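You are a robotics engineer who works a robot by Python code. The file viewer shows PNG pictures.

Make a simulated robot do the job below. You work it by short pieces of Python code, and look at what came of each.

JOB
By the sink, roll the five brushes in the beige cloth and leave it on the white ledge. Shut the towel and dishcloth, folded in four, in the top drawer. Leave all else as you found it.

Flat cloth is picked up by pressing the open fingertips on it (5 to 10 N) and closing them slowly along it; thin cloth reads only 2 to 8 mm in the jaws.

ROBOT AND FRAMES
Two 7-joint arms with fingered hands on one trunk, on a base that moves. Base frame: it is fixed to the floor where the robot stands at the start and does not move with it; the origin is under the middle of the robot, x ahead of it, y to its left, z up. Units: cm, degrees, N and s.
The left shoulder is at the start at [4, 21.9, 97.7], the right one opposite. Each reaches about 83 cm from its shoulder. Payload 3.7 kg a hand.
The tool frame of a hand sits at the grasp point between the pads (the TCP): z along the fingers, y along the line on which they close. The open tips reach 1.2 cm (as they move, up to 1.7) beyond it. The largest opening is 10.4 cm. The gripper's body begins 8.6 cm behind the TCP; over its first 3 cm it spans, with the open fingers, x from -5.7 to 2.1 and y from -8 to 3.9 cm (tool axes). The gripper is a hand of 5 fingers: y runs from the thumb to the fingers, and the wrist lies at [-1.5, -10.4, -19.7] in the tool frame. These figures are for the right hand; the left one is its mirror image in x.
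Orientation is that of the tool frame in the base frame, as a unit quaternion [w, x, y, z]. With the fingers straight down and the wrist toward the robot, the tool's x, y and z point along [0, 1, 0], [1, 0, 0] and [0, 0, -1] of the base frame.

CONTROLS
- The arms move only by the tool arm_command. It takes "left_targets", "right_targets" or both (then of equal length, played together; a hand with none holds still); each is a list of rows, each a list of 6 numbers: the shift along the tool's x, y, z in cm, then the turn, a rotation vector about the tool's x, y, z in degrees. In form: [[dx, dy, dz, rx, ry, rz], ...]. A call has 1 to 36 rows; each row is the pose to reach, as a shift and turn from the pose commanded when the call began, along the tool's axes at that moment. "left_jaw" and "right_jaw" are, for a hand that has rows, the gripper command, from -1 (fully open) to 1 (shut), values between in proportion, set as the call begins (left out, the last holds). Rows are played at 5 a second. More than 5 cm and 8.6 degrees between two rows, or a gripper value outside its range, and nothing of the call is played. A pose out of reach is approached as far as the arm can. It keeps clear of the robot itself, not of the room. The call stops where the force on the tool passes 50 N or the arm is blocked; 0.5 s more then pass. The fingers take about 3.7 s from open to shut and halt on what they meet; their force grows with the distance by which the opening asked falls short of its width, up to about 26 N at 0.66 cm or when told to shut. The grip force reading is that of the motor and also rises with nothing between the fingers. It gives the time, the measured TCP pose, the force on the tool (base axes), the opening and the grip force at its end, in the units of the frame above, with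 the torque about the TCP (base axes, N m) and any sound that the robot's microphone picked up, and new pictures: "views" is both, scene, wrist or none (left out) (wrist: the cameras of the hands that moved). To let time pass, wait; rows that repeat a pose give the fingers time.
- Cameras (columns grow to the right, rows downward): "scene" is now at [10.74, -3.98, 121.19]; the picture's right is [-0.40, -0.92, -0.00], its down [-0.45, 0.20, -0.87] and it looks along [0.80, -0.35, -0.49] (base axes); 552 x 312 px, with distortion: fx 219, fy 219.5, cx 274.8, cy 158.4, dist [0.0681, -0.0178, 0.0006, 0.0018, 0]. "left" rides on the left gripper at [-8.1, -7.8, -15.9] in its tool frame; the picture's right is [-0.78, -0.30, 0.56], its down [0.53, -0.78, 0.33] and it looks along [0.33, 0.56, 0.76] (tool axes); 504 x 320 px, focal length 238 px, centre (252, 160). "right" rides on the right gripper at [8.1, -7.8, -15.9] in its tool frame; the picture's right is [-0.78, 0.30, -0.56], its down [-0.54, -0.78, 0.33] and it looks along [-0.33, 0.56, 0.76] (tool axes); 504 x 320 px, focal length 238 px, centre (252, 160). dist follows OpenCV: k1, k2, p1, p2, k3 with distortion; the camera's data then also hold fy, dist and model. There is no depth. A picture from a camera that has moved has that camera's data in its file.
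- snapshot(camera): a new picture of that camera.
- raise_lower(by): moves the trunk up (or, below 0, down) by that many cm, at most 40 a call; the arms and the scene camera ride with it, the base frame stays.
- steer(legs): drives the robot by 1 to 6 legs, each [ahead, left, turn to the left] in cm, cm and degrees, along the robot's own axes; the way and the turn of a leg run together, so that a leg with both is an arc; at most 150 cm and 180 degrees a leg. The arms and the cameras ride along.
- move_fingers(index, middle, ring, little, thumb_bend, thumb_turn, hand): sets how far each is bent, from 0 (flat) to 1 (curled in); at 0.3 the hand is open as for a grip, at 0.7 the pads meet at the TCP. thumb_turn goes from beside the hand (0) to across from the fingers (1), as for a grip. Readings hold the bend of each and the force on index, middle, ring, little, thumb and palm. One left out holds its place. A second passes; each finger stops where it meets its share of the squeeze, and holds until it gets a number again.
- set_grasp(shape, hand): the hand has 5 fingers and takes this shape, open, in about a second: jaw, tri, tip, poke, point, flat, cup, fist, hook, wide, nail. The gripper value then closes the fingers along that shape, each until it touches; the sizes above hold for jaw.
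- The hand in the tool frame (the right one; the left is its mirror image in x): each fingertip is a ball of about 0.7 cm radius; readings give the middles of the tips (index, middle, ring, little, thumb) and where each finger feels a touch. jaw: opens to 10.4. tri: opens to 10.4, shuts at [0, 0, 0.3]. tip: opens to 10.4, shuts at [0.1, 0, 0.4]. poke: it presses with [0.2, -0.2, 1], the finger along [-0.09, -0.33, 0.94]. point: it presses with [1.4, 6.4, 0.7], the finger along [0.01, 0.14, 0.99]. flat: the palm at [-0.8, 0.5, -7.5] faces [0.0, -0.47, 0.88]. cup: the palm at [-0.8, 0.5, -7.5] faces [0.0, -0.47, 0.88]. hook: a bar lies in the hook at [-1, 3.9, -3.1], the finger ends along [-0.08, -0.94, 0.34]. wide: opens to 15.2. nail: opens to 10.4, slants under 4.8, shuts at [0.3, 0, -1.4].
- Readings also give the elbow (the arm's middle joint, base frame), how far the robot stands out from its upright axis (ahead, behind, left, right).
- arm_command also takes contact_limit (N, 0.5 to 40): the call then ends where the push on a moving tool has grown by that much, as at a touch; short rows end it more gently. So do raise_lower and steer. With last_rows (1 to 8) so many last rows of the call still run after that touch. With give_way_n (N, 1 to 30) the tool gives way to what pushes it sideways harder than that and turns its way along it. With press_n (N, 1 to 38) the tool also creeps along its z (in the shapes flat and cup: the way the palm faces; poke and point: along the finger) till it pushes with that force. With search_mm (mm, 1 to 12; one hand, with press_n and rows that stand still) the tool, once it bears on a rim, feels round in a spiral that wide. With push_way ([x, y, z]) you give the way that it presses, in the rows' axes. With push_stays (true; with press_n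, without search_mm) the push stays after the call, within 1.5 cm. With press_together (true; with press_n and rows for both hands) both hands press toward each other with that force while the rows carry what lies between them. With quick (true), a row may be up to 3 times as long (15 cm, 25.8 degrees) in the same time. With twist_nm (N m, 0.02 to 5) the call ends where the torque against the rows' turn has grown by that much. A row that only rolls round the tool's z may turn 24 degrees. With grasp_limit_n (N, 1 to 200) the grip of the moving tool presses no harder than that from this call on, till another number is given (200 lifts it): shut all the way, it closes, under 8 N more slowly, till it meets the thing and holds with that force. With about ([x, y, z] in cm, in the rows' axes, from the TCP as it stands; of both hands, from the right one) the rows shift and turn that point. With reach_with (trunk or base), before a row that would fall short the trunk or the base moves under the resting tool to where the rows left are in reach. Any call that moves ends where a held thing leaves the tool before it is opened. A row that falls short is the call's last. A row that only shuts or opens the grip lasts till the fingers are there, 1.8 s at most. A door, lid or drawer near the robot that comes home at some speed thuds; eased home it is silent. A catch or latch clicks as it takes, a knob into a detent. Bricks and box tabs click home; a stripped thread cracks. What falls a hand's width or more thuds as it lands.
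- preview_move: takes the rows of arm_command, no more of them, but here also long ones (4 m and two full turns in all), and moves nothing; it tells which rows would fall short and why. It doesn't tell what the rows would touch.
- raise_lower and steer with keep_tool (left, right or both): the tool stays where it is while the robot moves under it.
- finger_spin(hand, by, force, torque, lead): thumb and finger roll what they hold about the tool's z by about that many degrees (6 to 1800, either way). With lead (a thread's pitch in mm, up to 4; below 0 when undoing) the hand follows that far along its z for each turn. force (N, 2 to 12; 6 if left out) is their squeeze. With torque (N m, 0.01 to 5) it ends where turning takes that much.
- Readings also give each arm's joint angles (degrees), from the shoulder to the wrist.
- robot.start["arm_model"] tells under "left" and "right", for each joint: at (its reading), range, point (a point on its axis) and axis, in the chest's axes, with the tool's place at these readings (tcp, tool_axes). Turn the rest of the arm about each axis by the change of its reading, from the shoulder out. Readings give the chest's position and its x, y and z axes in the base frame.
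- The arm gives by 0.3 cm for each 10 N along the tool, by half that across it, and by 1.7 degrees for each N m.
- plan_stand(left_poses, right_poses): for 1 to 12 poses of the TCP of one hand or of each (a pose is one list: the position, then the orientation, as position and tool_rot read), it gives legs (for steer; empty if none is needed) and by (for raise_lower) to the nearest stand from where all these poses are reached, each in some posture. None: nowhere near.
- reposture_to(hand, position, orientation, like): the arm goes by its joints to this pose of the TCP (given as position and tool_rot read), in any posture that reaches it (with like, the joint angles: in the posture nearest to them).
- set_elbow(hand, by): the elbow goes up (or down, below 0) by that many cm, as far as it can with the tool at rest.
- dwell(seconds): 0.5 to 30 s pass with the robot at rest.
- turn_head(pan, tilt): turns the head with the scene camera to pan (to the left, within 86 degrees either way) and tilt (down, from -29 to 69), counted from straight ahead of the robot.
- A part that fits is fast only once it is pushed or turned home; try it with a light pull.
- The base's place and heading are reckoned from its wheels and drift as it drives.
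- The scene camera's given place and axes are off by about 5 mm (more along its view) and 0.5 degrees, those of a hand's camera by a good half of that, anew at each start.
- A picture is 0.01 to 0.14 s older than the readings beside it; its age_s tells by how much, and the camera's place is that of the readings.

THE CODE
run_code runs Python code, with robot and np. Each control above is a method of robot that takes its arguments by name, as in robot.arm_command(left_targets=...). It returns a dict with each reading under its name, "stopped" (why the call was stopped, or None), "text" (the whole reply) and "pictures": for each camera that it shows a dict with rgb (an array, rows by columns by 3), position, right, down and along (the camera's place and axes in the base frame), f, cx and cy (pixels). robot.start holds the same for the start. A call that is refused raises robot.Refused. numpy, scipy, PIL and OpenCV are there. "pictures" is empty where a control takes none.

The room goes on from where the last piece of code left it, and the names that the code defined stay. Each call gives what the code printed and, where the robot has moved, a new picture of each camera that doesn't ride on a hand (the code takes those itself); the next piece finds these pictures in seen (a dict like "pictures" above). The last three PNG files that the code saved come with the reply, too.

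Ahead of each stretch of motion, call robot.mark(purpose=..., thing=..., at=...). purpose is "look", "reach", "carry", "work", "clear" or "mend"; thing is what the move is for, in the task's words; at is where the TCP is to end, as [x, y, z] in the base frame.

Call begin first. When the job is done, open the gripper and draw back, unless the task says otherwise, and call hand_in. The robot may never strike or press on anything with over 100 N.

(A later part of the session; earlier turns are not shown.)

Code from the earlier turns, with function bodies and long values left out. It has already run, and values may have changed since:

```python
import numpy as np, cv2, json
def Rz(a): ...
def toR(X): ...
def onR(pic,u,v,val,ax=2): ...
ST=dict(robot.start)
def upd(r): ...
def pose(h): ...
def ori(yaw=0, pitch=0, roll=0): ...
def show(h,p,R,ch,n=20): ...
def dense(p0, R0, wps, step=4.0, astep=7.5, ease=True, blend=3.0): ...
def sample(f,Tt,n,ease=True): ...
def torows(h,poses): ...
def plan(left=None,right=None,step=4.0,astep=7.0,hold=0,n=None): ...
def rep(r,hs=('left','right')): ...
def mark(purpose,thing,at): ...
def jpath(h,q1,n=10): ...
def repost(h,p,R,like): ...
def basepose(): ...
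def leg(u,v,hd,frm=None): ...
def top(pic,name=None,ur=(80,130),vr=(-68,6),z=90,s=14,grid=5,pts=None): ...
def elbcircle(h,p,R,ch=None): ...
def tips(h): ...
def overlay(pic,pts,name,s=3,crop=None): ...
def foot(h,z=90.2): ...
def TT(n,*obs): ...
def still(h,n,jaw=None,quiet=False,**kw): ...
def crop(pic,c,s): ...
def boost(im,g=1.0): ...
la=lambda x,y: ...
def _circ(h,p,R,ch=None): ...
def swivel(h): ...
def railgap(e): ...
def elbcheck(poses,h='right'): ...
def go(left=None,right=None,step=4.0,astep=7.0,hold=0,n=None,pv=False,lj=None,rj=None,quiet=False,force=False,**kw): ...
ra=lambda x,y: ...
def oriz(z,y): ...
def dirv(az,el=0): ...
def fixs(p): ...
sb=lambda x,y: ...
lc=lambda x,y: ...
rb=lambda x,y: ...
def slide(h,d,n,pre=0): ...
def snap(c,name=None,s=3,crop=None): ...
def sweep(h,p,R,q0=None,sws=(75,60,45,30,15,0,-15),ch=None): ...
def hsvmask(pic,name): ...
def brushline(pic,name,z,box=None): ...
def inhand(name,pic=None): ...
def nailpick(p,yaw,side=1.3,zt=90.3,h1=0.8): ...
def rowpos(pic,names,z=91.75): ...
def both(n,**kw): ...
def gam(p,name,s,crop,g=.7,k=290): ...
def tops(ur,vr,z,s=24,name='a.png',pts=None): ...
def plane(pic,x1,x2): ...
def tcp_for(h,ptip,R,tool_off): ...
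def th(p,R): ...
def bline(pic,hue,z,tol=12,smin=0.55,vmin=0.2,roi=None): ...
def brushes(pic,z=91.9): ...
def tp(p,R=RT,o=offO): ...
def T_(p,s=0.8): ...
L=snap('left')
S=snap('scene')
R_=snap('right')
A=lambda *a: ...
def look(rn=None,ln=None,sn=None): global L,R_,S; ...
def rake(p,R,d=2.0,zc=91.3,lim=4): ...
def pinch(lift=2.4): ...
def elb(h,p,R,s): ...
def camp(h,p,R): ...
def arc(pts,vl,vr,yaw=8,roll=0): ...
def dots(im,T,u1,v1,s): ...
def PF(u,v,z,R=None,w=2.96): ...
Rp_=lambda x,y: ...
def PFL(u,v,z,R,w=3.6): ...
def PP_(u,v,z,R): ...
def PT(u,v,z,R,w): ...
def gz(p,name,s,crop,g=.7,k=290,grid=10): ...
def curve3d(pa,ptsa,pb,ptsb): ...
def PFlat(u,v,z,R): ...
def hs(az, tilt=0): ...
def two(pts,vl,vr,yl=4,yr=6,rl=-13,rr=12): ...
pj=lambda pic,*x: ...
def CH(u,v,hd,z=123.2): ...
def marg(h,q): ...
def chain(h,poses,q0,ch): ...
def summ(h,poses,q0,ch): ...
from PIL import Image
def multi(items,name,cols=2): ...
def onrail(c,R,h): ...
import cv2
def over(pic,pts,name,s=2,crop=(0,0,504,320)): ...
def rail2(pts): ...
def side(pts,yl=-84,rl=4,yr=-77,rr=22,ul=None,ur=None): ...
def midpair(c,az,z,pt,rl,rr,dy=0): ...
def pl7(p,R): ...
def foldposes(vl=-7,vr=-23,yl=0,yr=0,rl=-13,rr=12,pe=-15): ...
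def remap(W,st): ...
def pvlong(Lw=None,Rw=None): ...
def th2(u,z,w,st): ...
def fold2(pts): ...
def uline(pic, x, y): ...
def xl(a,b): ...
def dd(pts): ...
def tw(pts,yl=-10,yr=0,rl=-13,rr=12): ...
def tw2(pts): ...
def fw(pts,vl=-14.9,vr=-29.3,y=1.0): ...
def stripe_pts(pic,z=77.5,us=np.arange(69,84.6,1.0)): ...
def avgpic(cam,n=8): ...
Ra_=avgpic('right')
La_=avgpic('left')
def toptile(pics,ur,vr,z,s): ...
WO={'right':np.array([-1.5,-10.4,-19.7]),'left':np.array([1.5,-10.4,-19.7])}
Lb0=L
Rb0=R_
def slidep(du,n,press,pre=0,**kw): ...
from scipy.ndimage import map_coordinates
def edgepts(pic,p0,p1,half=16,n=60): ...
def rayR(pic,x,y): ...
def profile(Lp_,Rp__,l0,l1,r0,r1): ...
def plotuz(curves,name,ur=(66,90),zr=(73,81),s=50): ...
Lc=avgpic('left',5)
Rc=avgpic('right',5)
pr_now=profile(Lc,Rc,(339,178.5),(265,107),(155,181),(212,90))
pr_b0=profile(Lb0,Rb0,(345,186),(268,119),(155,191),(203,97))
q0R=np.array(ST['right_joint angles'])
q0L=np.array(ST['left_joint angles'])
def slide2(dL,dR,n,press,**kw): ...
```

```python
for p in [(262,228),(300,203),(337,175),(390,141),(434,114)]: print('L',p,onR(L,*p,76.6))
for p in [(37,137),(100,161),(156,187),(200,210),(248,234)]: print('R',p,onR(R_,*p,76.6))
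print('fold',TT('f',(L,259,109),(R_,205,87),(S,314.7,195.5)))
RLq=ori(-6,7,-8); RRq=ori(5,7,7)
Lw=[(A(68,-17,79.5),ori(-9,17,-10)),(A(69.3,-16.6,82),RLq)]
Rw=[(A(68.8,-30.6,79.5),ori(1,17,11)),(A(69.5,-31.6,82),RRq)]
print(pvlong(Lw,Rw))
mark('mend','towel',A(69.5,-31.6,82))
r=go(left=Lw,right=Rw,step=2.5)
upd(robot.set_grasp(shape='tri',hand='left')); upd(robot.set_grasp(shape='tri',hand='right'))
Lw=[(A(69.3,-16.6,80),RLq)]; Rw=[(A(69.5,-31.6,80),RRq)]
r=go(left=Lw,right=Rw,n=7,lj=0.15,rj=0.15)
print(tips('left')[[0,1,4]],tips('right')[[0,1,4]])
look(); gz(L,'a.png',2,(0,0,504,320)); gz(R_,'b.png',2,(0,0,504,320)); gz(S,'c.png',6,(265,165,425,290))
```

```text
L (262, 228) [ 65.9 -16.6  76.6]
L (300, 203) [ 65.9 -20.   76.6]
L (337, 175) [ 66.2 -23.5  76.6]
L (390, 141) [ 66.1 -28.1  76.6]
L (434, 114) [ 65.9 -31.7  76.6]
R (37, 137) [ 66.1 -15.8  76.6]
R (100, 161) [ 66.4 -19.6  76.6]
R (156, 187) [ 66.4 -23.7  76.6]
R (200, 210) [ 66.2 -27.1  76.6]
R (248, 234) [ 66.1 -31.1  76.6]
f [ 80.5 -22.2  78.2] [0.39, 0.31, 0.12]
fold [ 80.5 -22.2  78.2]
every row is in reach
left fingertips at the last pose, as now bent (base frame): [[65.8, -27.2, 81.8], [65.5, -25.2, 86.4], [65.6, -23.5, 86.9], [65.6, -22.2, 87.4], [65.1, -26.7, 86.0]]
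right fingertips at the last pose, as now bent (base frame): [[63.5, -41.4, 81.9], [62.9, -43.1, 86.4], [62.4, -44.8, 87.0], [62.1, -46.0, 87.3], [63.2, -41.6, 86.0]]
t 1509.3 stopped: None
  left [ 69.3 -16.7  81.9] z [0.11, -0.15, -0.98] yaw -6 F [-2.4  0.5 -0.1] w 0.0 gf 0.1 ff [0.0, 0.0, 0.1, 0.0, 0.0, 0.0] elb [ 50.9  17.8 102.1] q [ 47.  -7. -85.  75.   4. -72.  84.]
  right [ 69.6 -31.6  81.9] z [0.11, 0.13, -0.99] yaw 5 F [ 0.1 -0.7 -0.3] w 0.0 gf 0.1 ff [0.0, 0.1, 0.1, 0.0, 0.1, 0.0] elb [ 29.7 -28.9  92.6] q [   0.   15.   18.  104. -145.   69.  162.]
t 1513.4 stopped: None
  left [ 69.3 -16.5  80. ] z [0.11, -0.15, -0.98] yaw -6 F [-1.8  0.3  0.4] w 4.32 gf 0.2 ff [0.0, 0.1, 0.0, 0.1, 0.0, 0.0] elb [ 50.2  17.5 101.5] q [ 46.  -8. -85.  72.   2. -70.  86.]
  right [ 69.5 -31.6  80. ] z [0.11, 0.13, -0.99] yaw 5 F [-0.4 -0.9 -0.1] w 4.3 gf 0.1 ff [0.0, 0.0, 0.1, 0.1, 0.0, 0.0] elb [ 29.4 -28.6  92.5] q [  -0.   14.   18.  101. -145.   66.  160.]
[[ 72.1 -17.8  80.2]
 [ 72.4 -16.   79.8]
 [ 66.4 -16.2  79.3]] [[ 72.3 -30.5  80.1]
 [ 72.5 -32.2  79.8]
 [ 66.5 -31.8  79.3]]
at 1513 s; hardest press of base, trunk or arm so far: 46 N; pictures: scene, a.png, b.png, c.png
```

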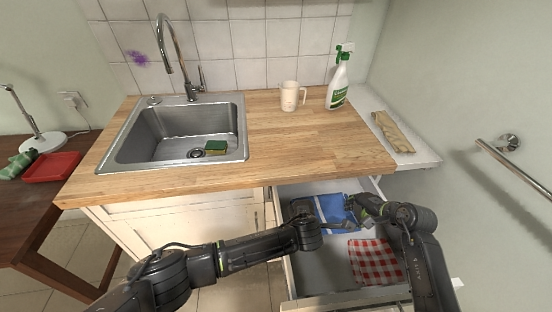

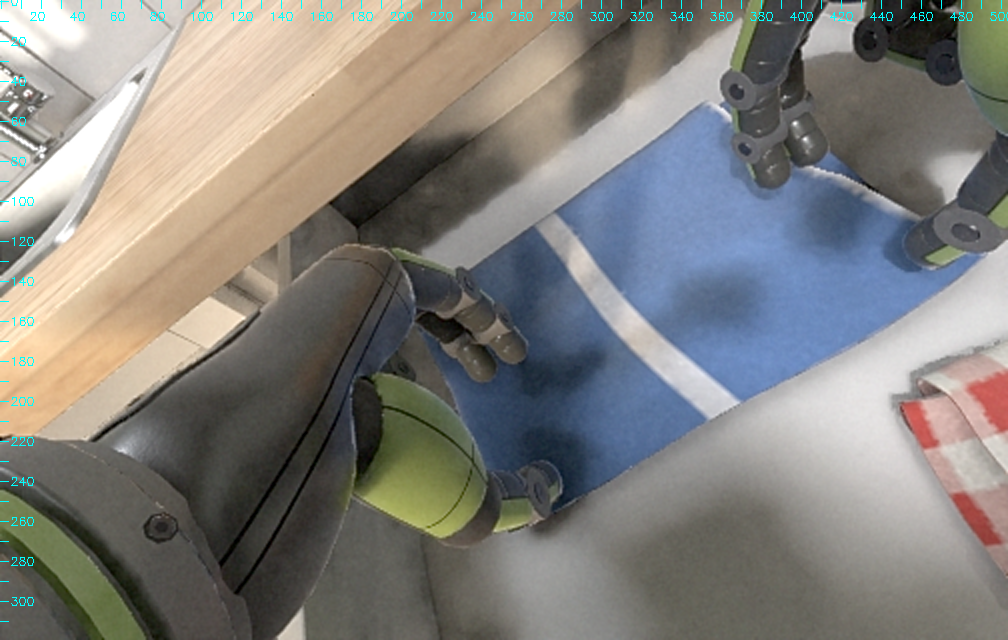

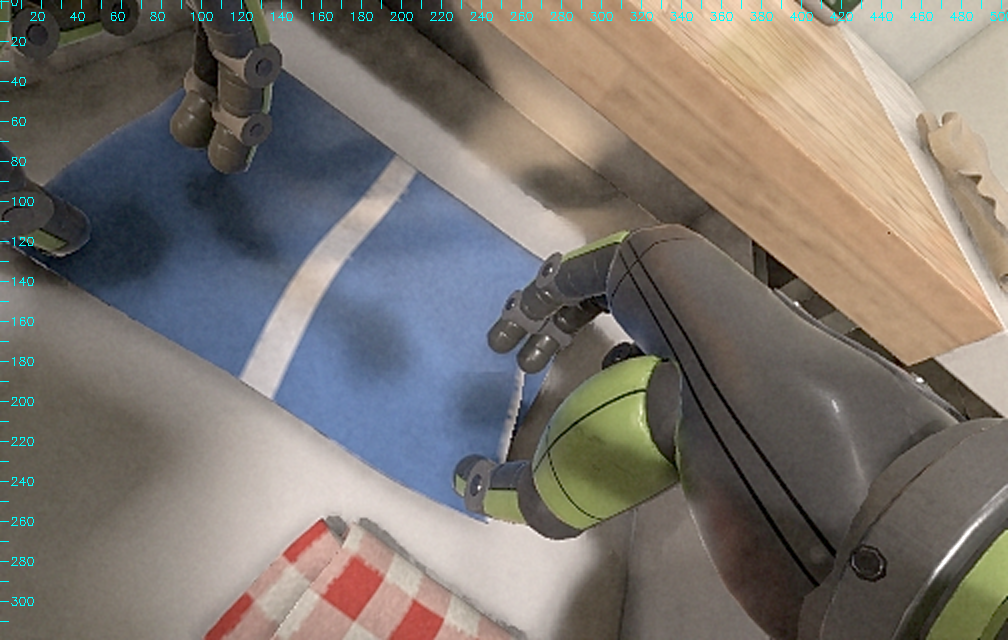

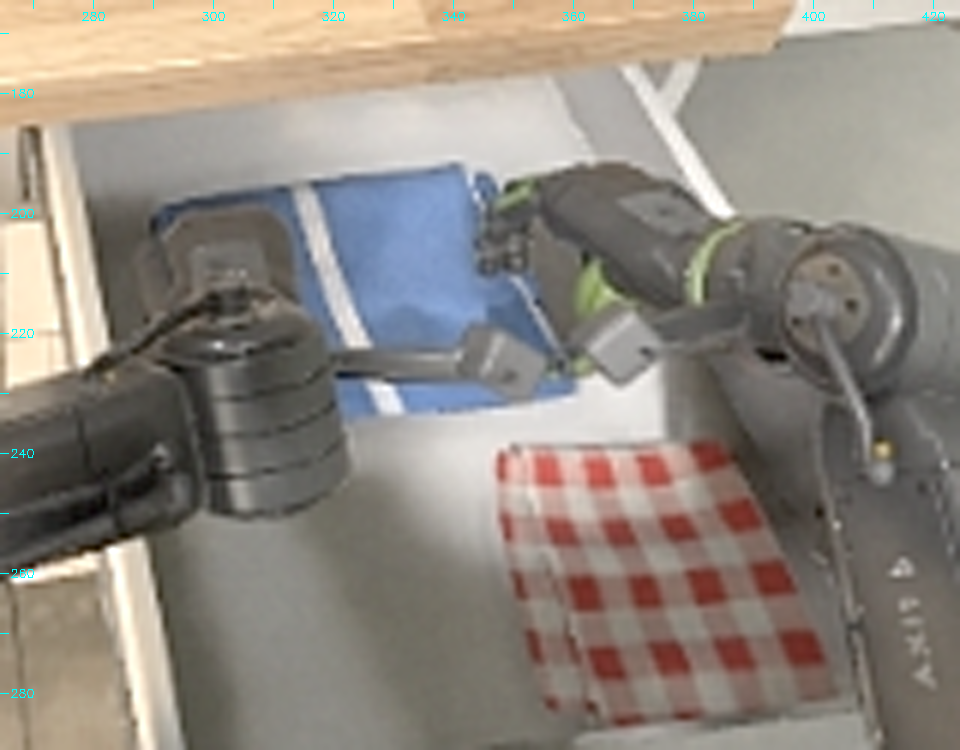

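```python
Rd_=avgpic('right',6); Ld_=avgpic('left',6)
gz(Rd_,'a.png',10,(225,165,295,270),g=0.55)
gz(Ld_,'b.png',9,(390,60,500,150),g=0.55)
for p in [(268,192),(262,207),(259,215),(257,223),(243,259)]: print(p,onR(Rd_,*p,76.4))
for p in [(420,80),(435,91),(445,99),(490,128)]: print(p,onR(Ld_,*p,76.4))
for p in [(3,124),(30,100),(90,50)]: print(p,onR(Rd_,*p,76.7))
```

```text
(268, 192) [ 74.5 -34.4  76.4]
(262, 207) [ 72.5 -34.3  76.4]
(259, 215) [ 71.5 -34.2  76.4]
(257, 223) [ 70.6 -34.3  76.4]
(243, 259) [ 66.9 -34.2  76.4]
(420, 80) [ 73.3 -34.5  76.4]
(435, 91) [ 71.4 -34.2  76.4]
(445, 99) [ 70.3 -34.1  76.4]
(490, 128) [ 66.3 -33.9  76.4]
(3, 124) [ 66.6 -14.1  76.7]
(30, 100) [ 69.2 -13.5  76.7]
(90, 50) [ 76.9 -12.1  76.7]
at 1513 s; hardest press of base, trunk or arm so far: 46 N; pictures: a.png, b.png
```

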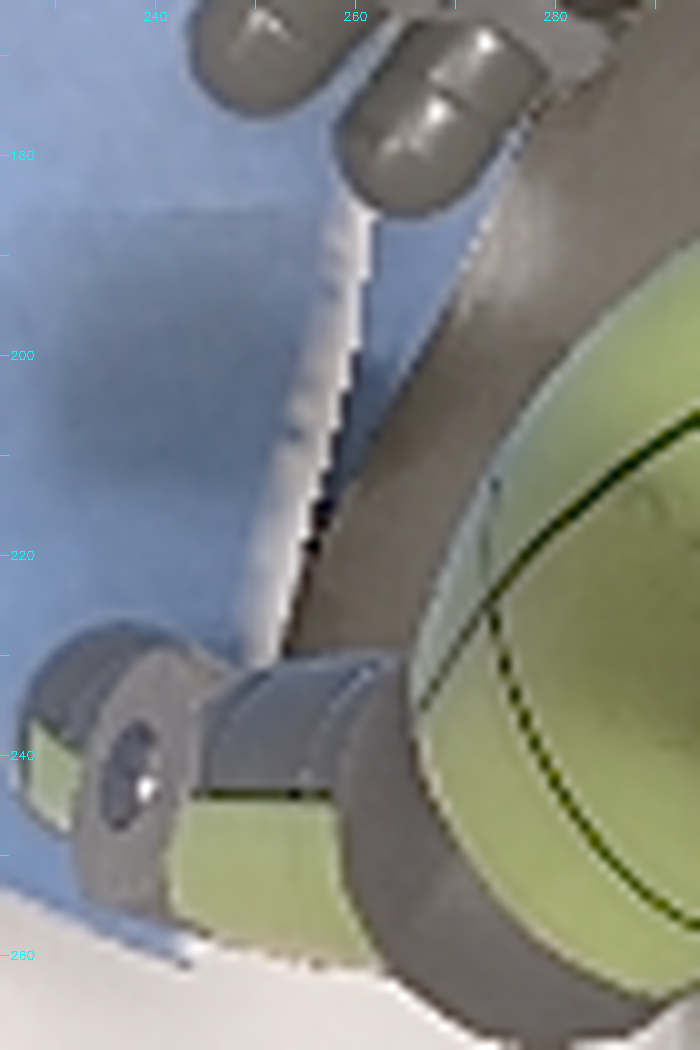

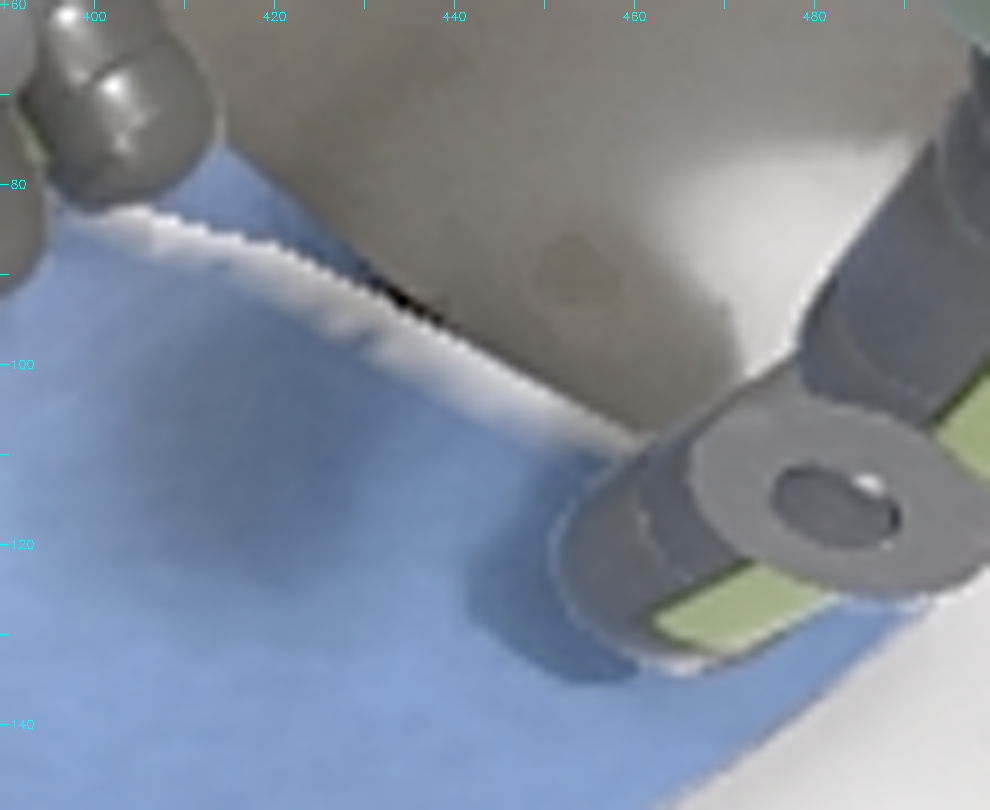

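```python
mark('mend','towel',A(69.7,-31.6,77.8))
r=go(left=[(A(69.6,-16.6,78.3),RLq)],right=[(A(69.75,-31.6,78.3),RRq)],n=4,lj=0.22,rj=0.22,quiet=True)
rows=[[0]*6]*8
r=robot.arm_command(left_targets=rows,right_targets=rows,press_n=6); upd(r); rep(r)
print(tips('left')[[0,1,4]],tips('right')[[0,1,4]])
look(); gz(L,'a.png',2,(0,0,504,320)); gz(R_,'b.png',2,(0,0,504,320))
```

```text
t 1516.7 stopped: None
  left [ 69.7 -16.7  77.9] z [0.11, -0.15, -0.98] yaw -6 F [-2.4  0.9  4.2] w 3.92 gf 0.0 ff [0.1, 0.0, 0.1, 0.1, 0.1, 0.0] elb [ 49.5  16.7 101. ] q [ 44.  -9. -86.  67.   1. -65.  86.]
  right [ 69.9 -31.5  77.9] z [0.11, 0.13, -0.99] yaw 5 F [-1.2 -1.4  6.4] w 3.8 gf 0.0 ff [0.0, 0.1, 0.0, 0.0, 0.0, 0.1] elb [ 29.5 -28.1  92.4] q [  -0.   14.   17.   97. -144.   62.  157.]
[[ 72.3 -18.   77.8]
 [ 72.5 -16.2  77.7]
 [ 67.  -16.5  77.3]] [[ 72.5 -30.3  78. ]
 [ 72.8 -32.1  77.8]
 [ 67.2 -31.8  77.2]]
at 1517 s; hardest press of base, trunk or arm so far: 46 N; pictures: scene, a.png, b.png
```

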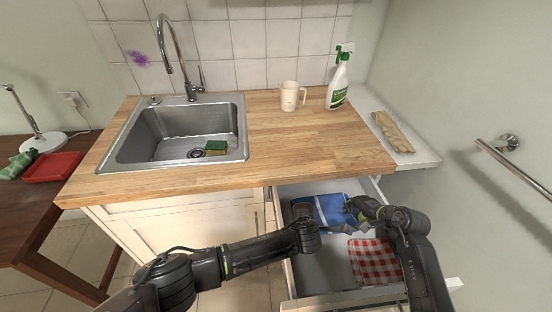

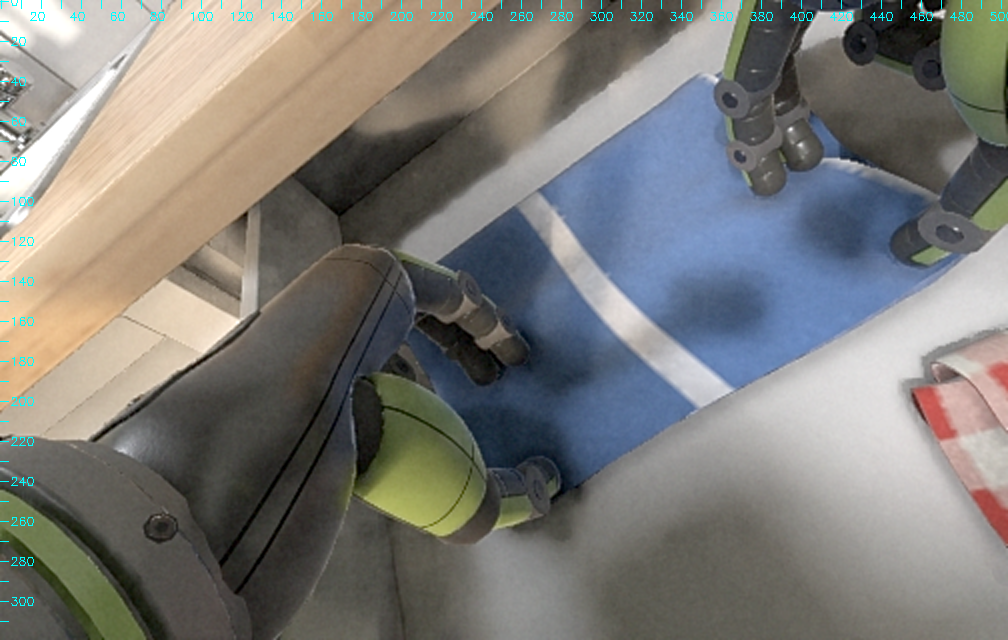

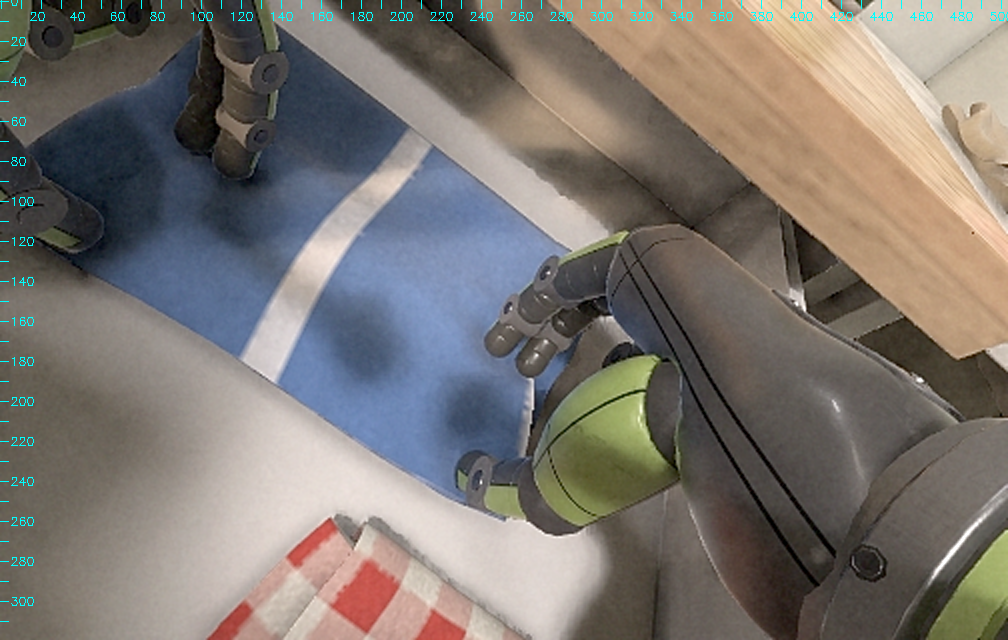

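```python
rows=[[0]*6]*12
r=robot.arm_command(left_targets=rows,right_targets=rows,press_n=6,left_jaw=1,right_jaw=1,grasp_limit_n=11); upd(r); rep(r)
print(tips('left')[[0,1,4]],tips('right')[[0,1,4]])
look(); gz(L,'a.png',2,(0,0,504,320)); gz(R_,'b.png',2,(0,0,504,320))
```

```text
t 1520.8 stopped: None
  left [ 69.7 -16.9  77.9] z [0.1, -0.15, -0.98] yaw -6 F [-1.4 -0.1  5.8] w 0.16 gf 10.7 ff [0.0, 0.0, 0.0, 0.1, 0.0, 0.1] elb [ 49.6  16.6 101.1] q [ 44.  -9. -86.  66.   1. -65.  86.]
  right [ 70.  -31.4  77.9] z [0.12, 0.13, -0.98] yaw 5 F [0.1 0.  6.1] w 0.52 gf 10.3 ff [0.0, 0.1, 0.0, 0.0, 0.0, 0.2] elb [ 29.6 -28.1  92.4] q [   0.   14.   17.   97. -144.   62.  157.]
[[ 69.9 -17.9  77.7]
 [ 70.6 -16.1  77.6]
 [ 68.3 -16.8  77.4]] [[ 70.8 -30.3  77.6]
 [ 71.3 -32.1  77.6]
 [ 68.8 -31.4  77.5]]
at 1521 s; hardest press of base, trunk or arm so far: 46 N; pictures: scene, a.png, b.png
```

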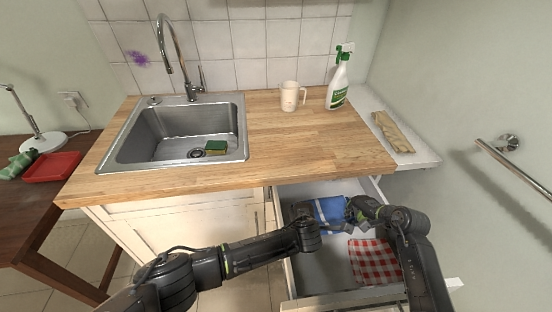

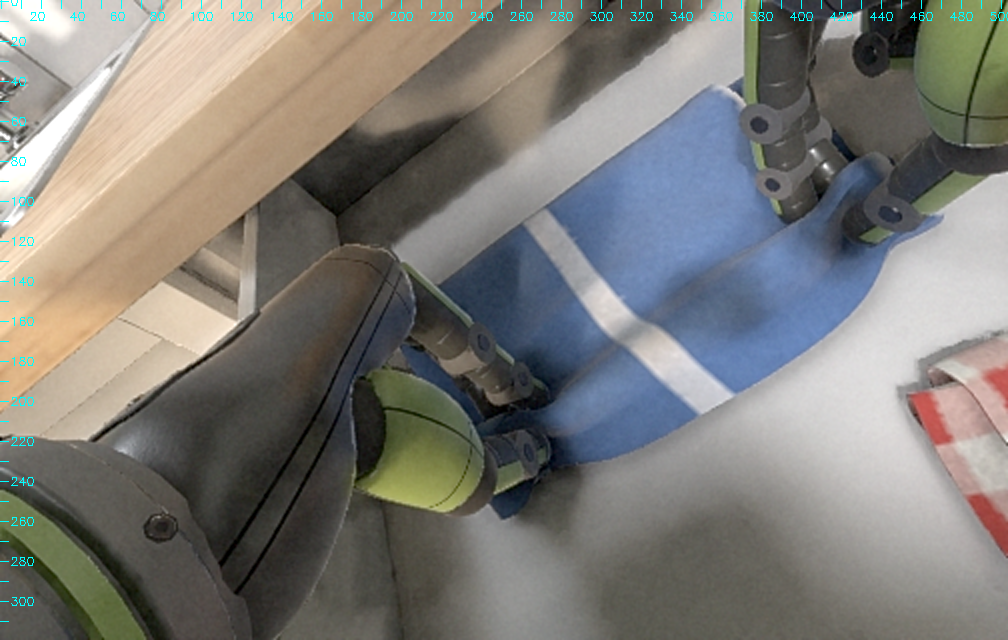

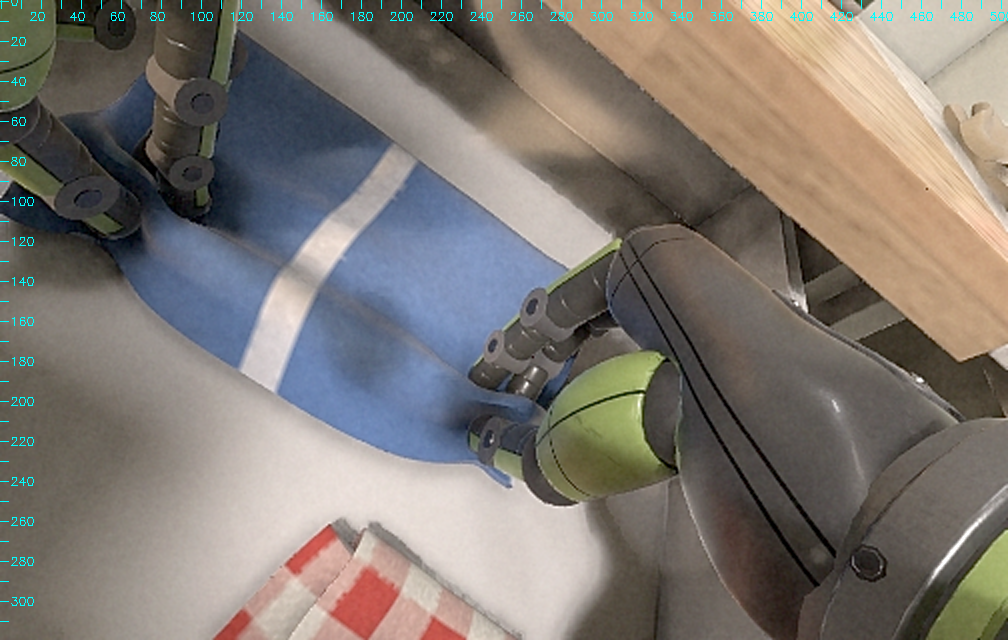

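```python
mark('mend','towel',A(72,-31.4,83.5))
RLq2=ori(-6,14,-8); RRq2=ori(5,14,7)
Lw=[(A(69.9,-16.8,80),ori(-6,9,-8)),(A(70.7,-16.8,82),ori(-6,12,-8)),(A(72,-16.8,83.6),RLq2)]
Rw=[(A(70.2,-31.4,80),ori(5,9,7)),(A(71,-31.4,82),ori(5,12,7)),(A(72.3,-31.4,83.6),RRq2)]
r=go(left=Lw,right=Rw,step=0.8)
look(); gz(L,'a.png',2,(0,0,504,320)); gz(R_,'b.png',2,(0,0,504,320)); gz(S,'c.png',6,(265,165,425,290))
```

```text
t 1523.1 stopped: None
  left [ 72.  -16.7  83.3] z [0.22, -0.16, -0.96] yaw -6 F [-2.1 -0.2 -0.2] w 0.1 gf 10.3 ff [0.0, 0.0, 0.0, 0.1, 0.0, 0.0] elb [ 50.8  17.7 102. ] q [ 47.  -7. -84.  74.  -3. -70.  86.]
  right [ 72.1 -31.4  83.2] z [0.22, 0.14, -0.96] yaw 5 F [-0.4  0.2  0. ] w 0.48 gf 11.2 ff [0.1, 0.0, 0.0, 0.0, 0.0, 0.0] elb [ 30.4 -28.1  92.5] q [   2.   14.   19.  103. -143.   63.  158.]
at 1523 s; hardest press of base, trunk or arm so far: 46 N; pictures: scene, a.png, b.png, c.png
```

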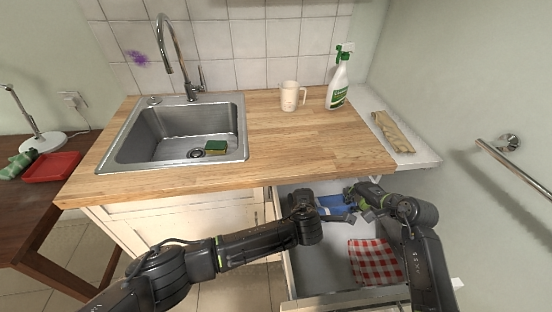

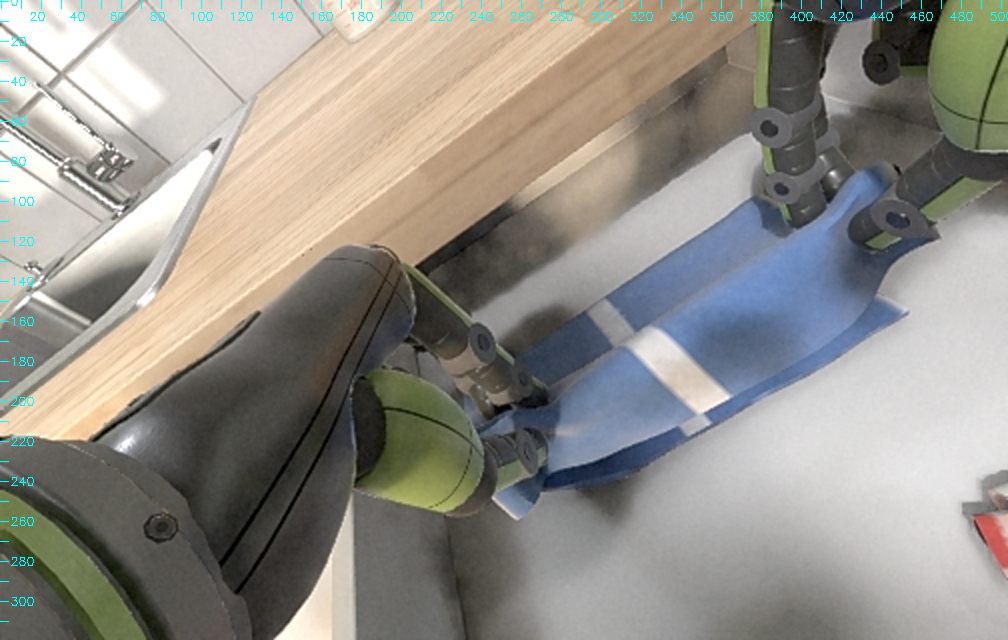

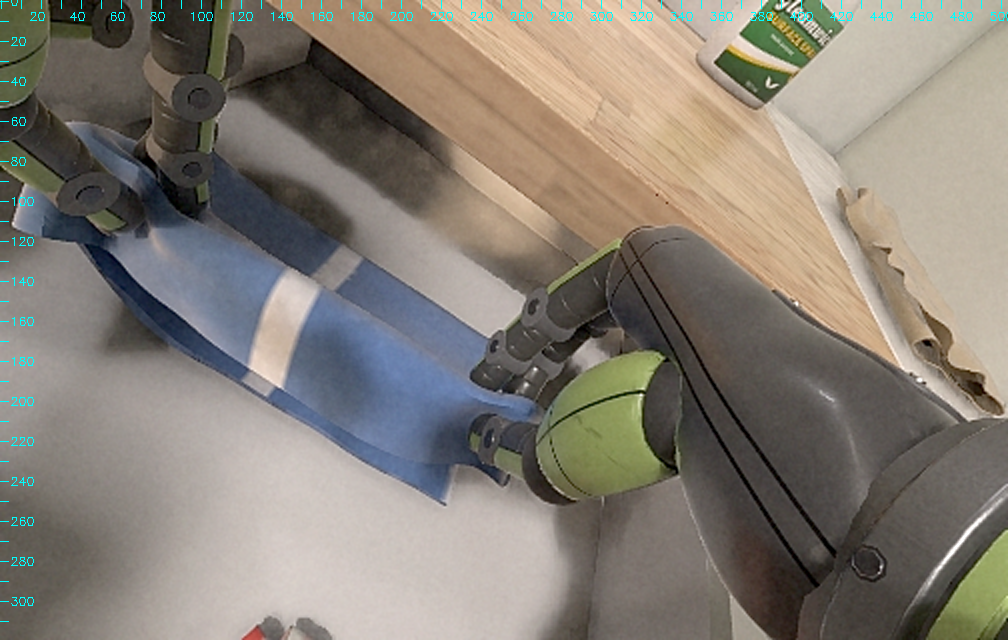

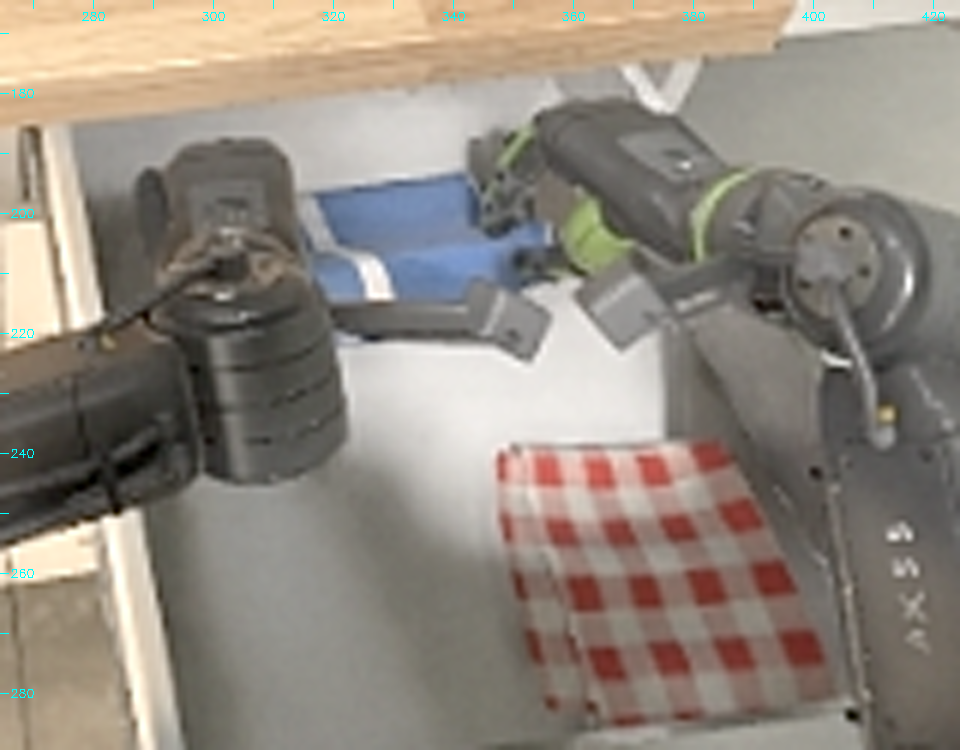

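```python
Ld_=avgpic('left',4); Rd_=avgpic('right',4)
gz(Ld_,'a.png',5,(235,70,480,270),g=0.6); gz(Rd_,'b.png',5,(0,55,280,265),g=0.6)
print(TT('low stripe end',(Ld_,349,215),(Rd_,127,195)))
print(TT('top stripe end',(Ld_,358,203),(Rd_,132,190)))
print(TT('low cornerR',(Ld_,454,156),(Rd_,222,252)))
print(TT('top cornerR',(Ld_,468,115),(Rd_,254,243)))
print(TT('top cornerL',(Ld_,259,259),(Rd_,7,113)))
print(TT('fold',(Ld_,299,152),(Rd_,174,126),(S,315.5,196.7)))
```

```text
low stripe end [ 71.1 -22.7  76.4] [0.29, 0.29]
[ 71.1 -22.7  76.4]
top stripe end [ 69.3 -23.5  80.7] [0.3, 0.3]
[ 69.3 -23.5  80.7]
low cornerR [ 71.1 -32.9  76. ] [0.27, 0.27]
[ 71.1 -32.9  76. ]
top cornerR [ 71.4 -34.3  79.7] [0.22, 0.22]
[ 71.4 -34.3  79.7]
top cornerL [ 68.7 -15.1  82. ] [0.34, 0.34]
[ 68.7 -15.1  82. ]
fold [ 79.5 -22.   78.5] [0.45, 0.29, 0.18]
[ 79.5 -22.   78.5]
at 1523 s; hardest press of base, trunk or arm so far: 46 N; pictures: a.png, b.png
```

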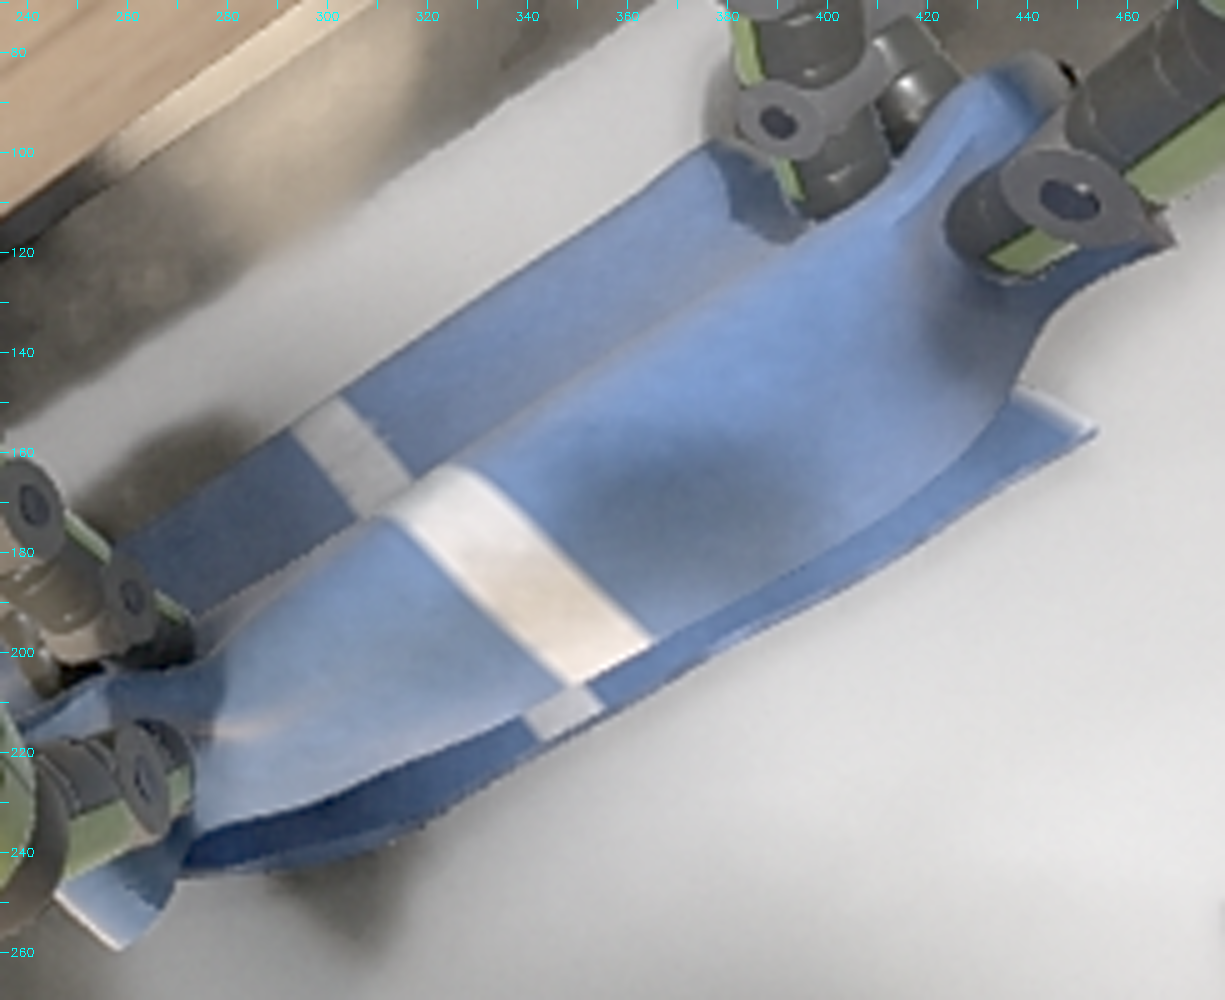

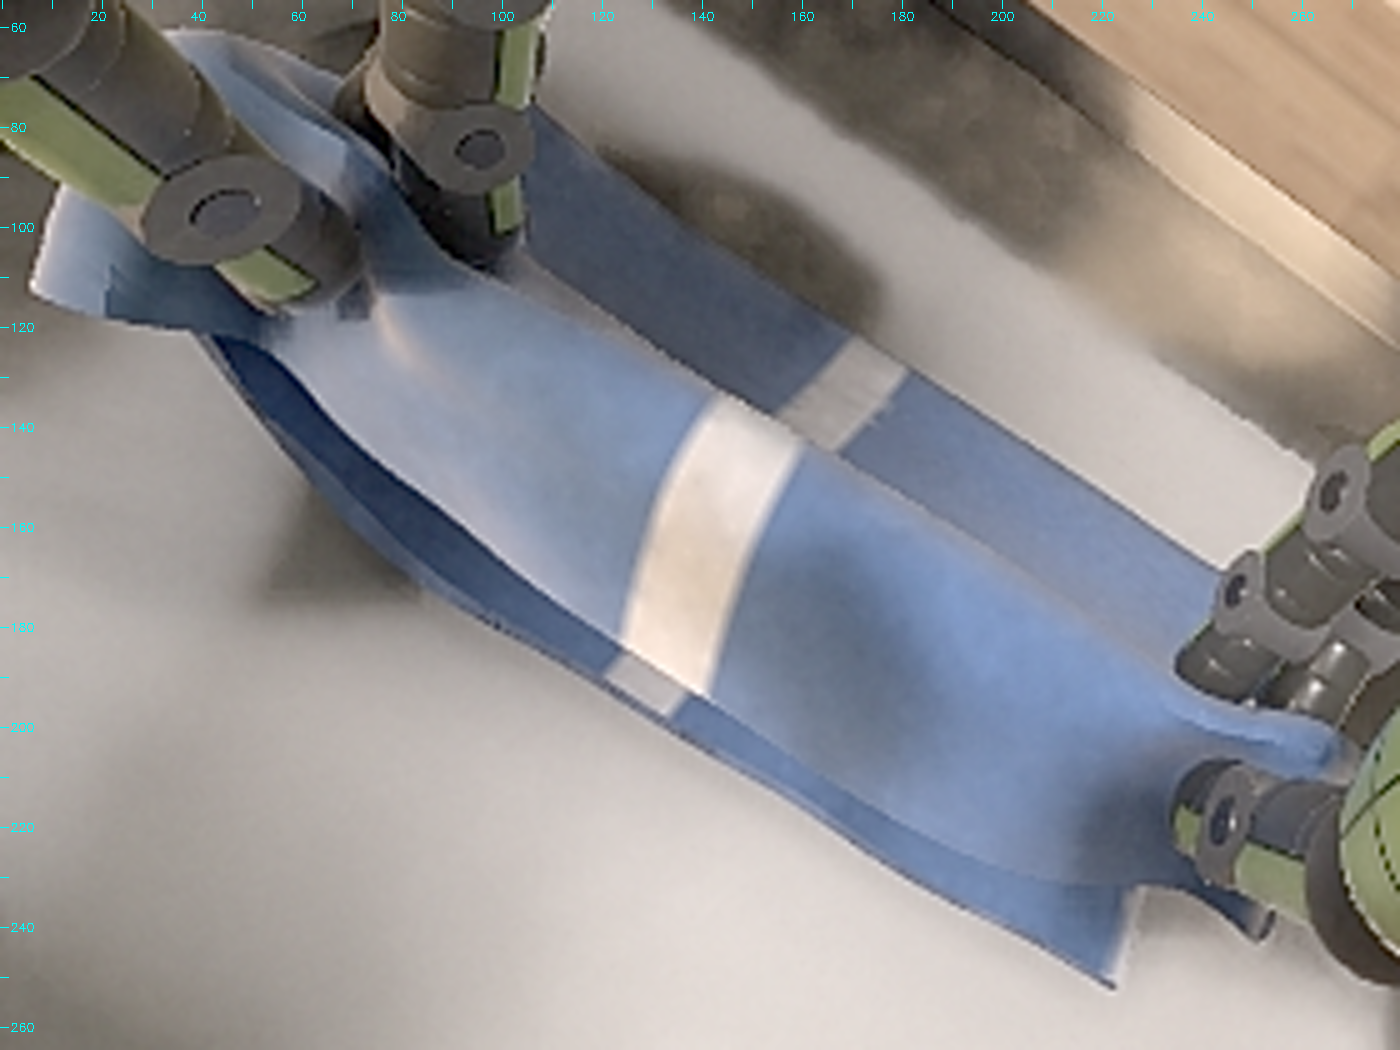

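```python
cl_=[(454,156),(420,178),(380,200),(345,217.5),(330,226),(318,234),(305,239),(290,243),(272,245)]
cr_=[(222,252),(190,235),(160,215),(122,191),(100,180),(85,171),(70,158),(55,141),(40,122)]
for z_ in (76.4,79):
    print(z_); print([np.round(onR(Ld_,*p,z_)[:2],1).tolist() for p in cl_]); print([np.round(onR(Rd_,*p,z_)[:2],1).tolist() for p in cr_])
def curve_match(Lp_,cl_,Rp__,cr_):
    def dens(c): 
        c=np.array(c,float); t=np.r_[0,np.cumsum(np.linalg.norm(np.diff(c,axis=0),axis=1))]; tt=np.arange(0,t[-1],1.0); return np.c_[np.interp(tt,t,c[:,0]),np.interp(tt,t,c[:,1])]
    D=dens(cr_); rr_=[rayR(Rp__,*p) for p in D]
    for p in cl_[3:]:
        o1,d1=rayR(Lp_,*p); best=[]
        for (o2,d2),q_ in zip(rr_,D):
            t_=np.linalg.lstsq(np.c_[d1,-d2],o2-o1,rcond=None)[0]; P1_=o1+d1*t_[0]; P2_=o2+d2*t_[1]
            n_=np.cross(d1,d2); n_/=np.linalg.norm(n_); best.append(((o2-o1)@n_,P1_,q_))
        print(p,[ (round(b[0],2),np.round(b[1],1).tolist()) for b in best[len(best)//2::15] if 74<b[1][2]<86])
curve_match(Ld_,cl_,Rd_,cr_)
print(TT('ref',(Ld_,349,215),(Rd_,127,195)))
gz(Ld_,'a.png',12,(240,195,350,270),g=0.45); gz(Rd_,'b.png',10,(0,85,135,205),g=0.45)
```

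```text
76.4
[[70.6, -32.7], [70.4, -29.4], [70.4, -25.6], [70.7, -22.2], [70.7, -20.7], [70.6, -19.3], [70.8, -18.0], [71.2, -16.5], [72.0, -14.7]]
[[71.2, -32.9], [71.0, -29.4], [71.3, -26.1], [71.4, -22.1], [71.3, -20.1], [71.3, -18.7], [71.7, -17.0], [72.3, -15.1], [73.2, -12.9]]
79
[[69.2, -31.3], [69.1, -28.4], [69.1, -25.1], [69.3, -22.1], [69.3, -20.7], [69.3, -19.6], [69.4, -18.4], [69.8, -17.1], [70.5, -15.5]]
[[69.8, -32.1], [69.7, -29.0], [69.9, -26.1], [70.1, -22.6], [69.9, -20.9], [70.0, -19.6], [70.3, -18.2], [70.8, -16.5], [71.6, -14.6]]
(345, 217.5) [(np.float64(0.69), [71.2, -22.3, 75.2]), (np.float64(0.58), [68.9, -22.1, 79.8]), (np.float64(0.5), [67.4, -22.0, 82.7]), (np.float64(0.49), [66.4, -21.9, 84.8])]
(330, 226) [(np.float64(0.53), [69.5, -20.7, 78.6]), (np.float64(0.51), [67.9, -20.8, 81.9]), (np.float64(0.61), [66.7, -20.9, 84.3])]
(318, 234) [(np.float64(0.63), [69.7, -19.5, 78.1]), (np.float64(0.73), [67.9, -19.8, 81.7]), (np.float64(0.87), [66.7, -20.0, 84.1]), (np.float64(1.01), [65.7, -20.2, 85.9])]
(305, 239) [(np.float64(0.65), [70.0, -18.2, 77.9]), (np.float64(0.83), [68.2, -18.8, 81.5]), (np.float64(1.0), [66.8, -19.2, 84.0]), (np.float64(1.15), [65.9, -19.5, 85.9])]
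(290, 243) [(np.float64(0.61), [70.9, -16.6, 77.0]), (np.float64(0.86), [68.8, -17.5, 80.9]), (np.float64(1.07), [67.3, -18.1, 83.7])]
(272, 245) [(np.float64(0.32), [72.8, -14.3, 74.9]), (np.float64(0.7), [70.2, -15.7, 79.6])]
ref [ 71.1 -22.7  76.4] [0.29, 0.29]
[ 71.1 -22.7  76.4]
at 1523 s; hardest press of base, trunk or arm so far: 46 N; pictures: a.png, b.png
```

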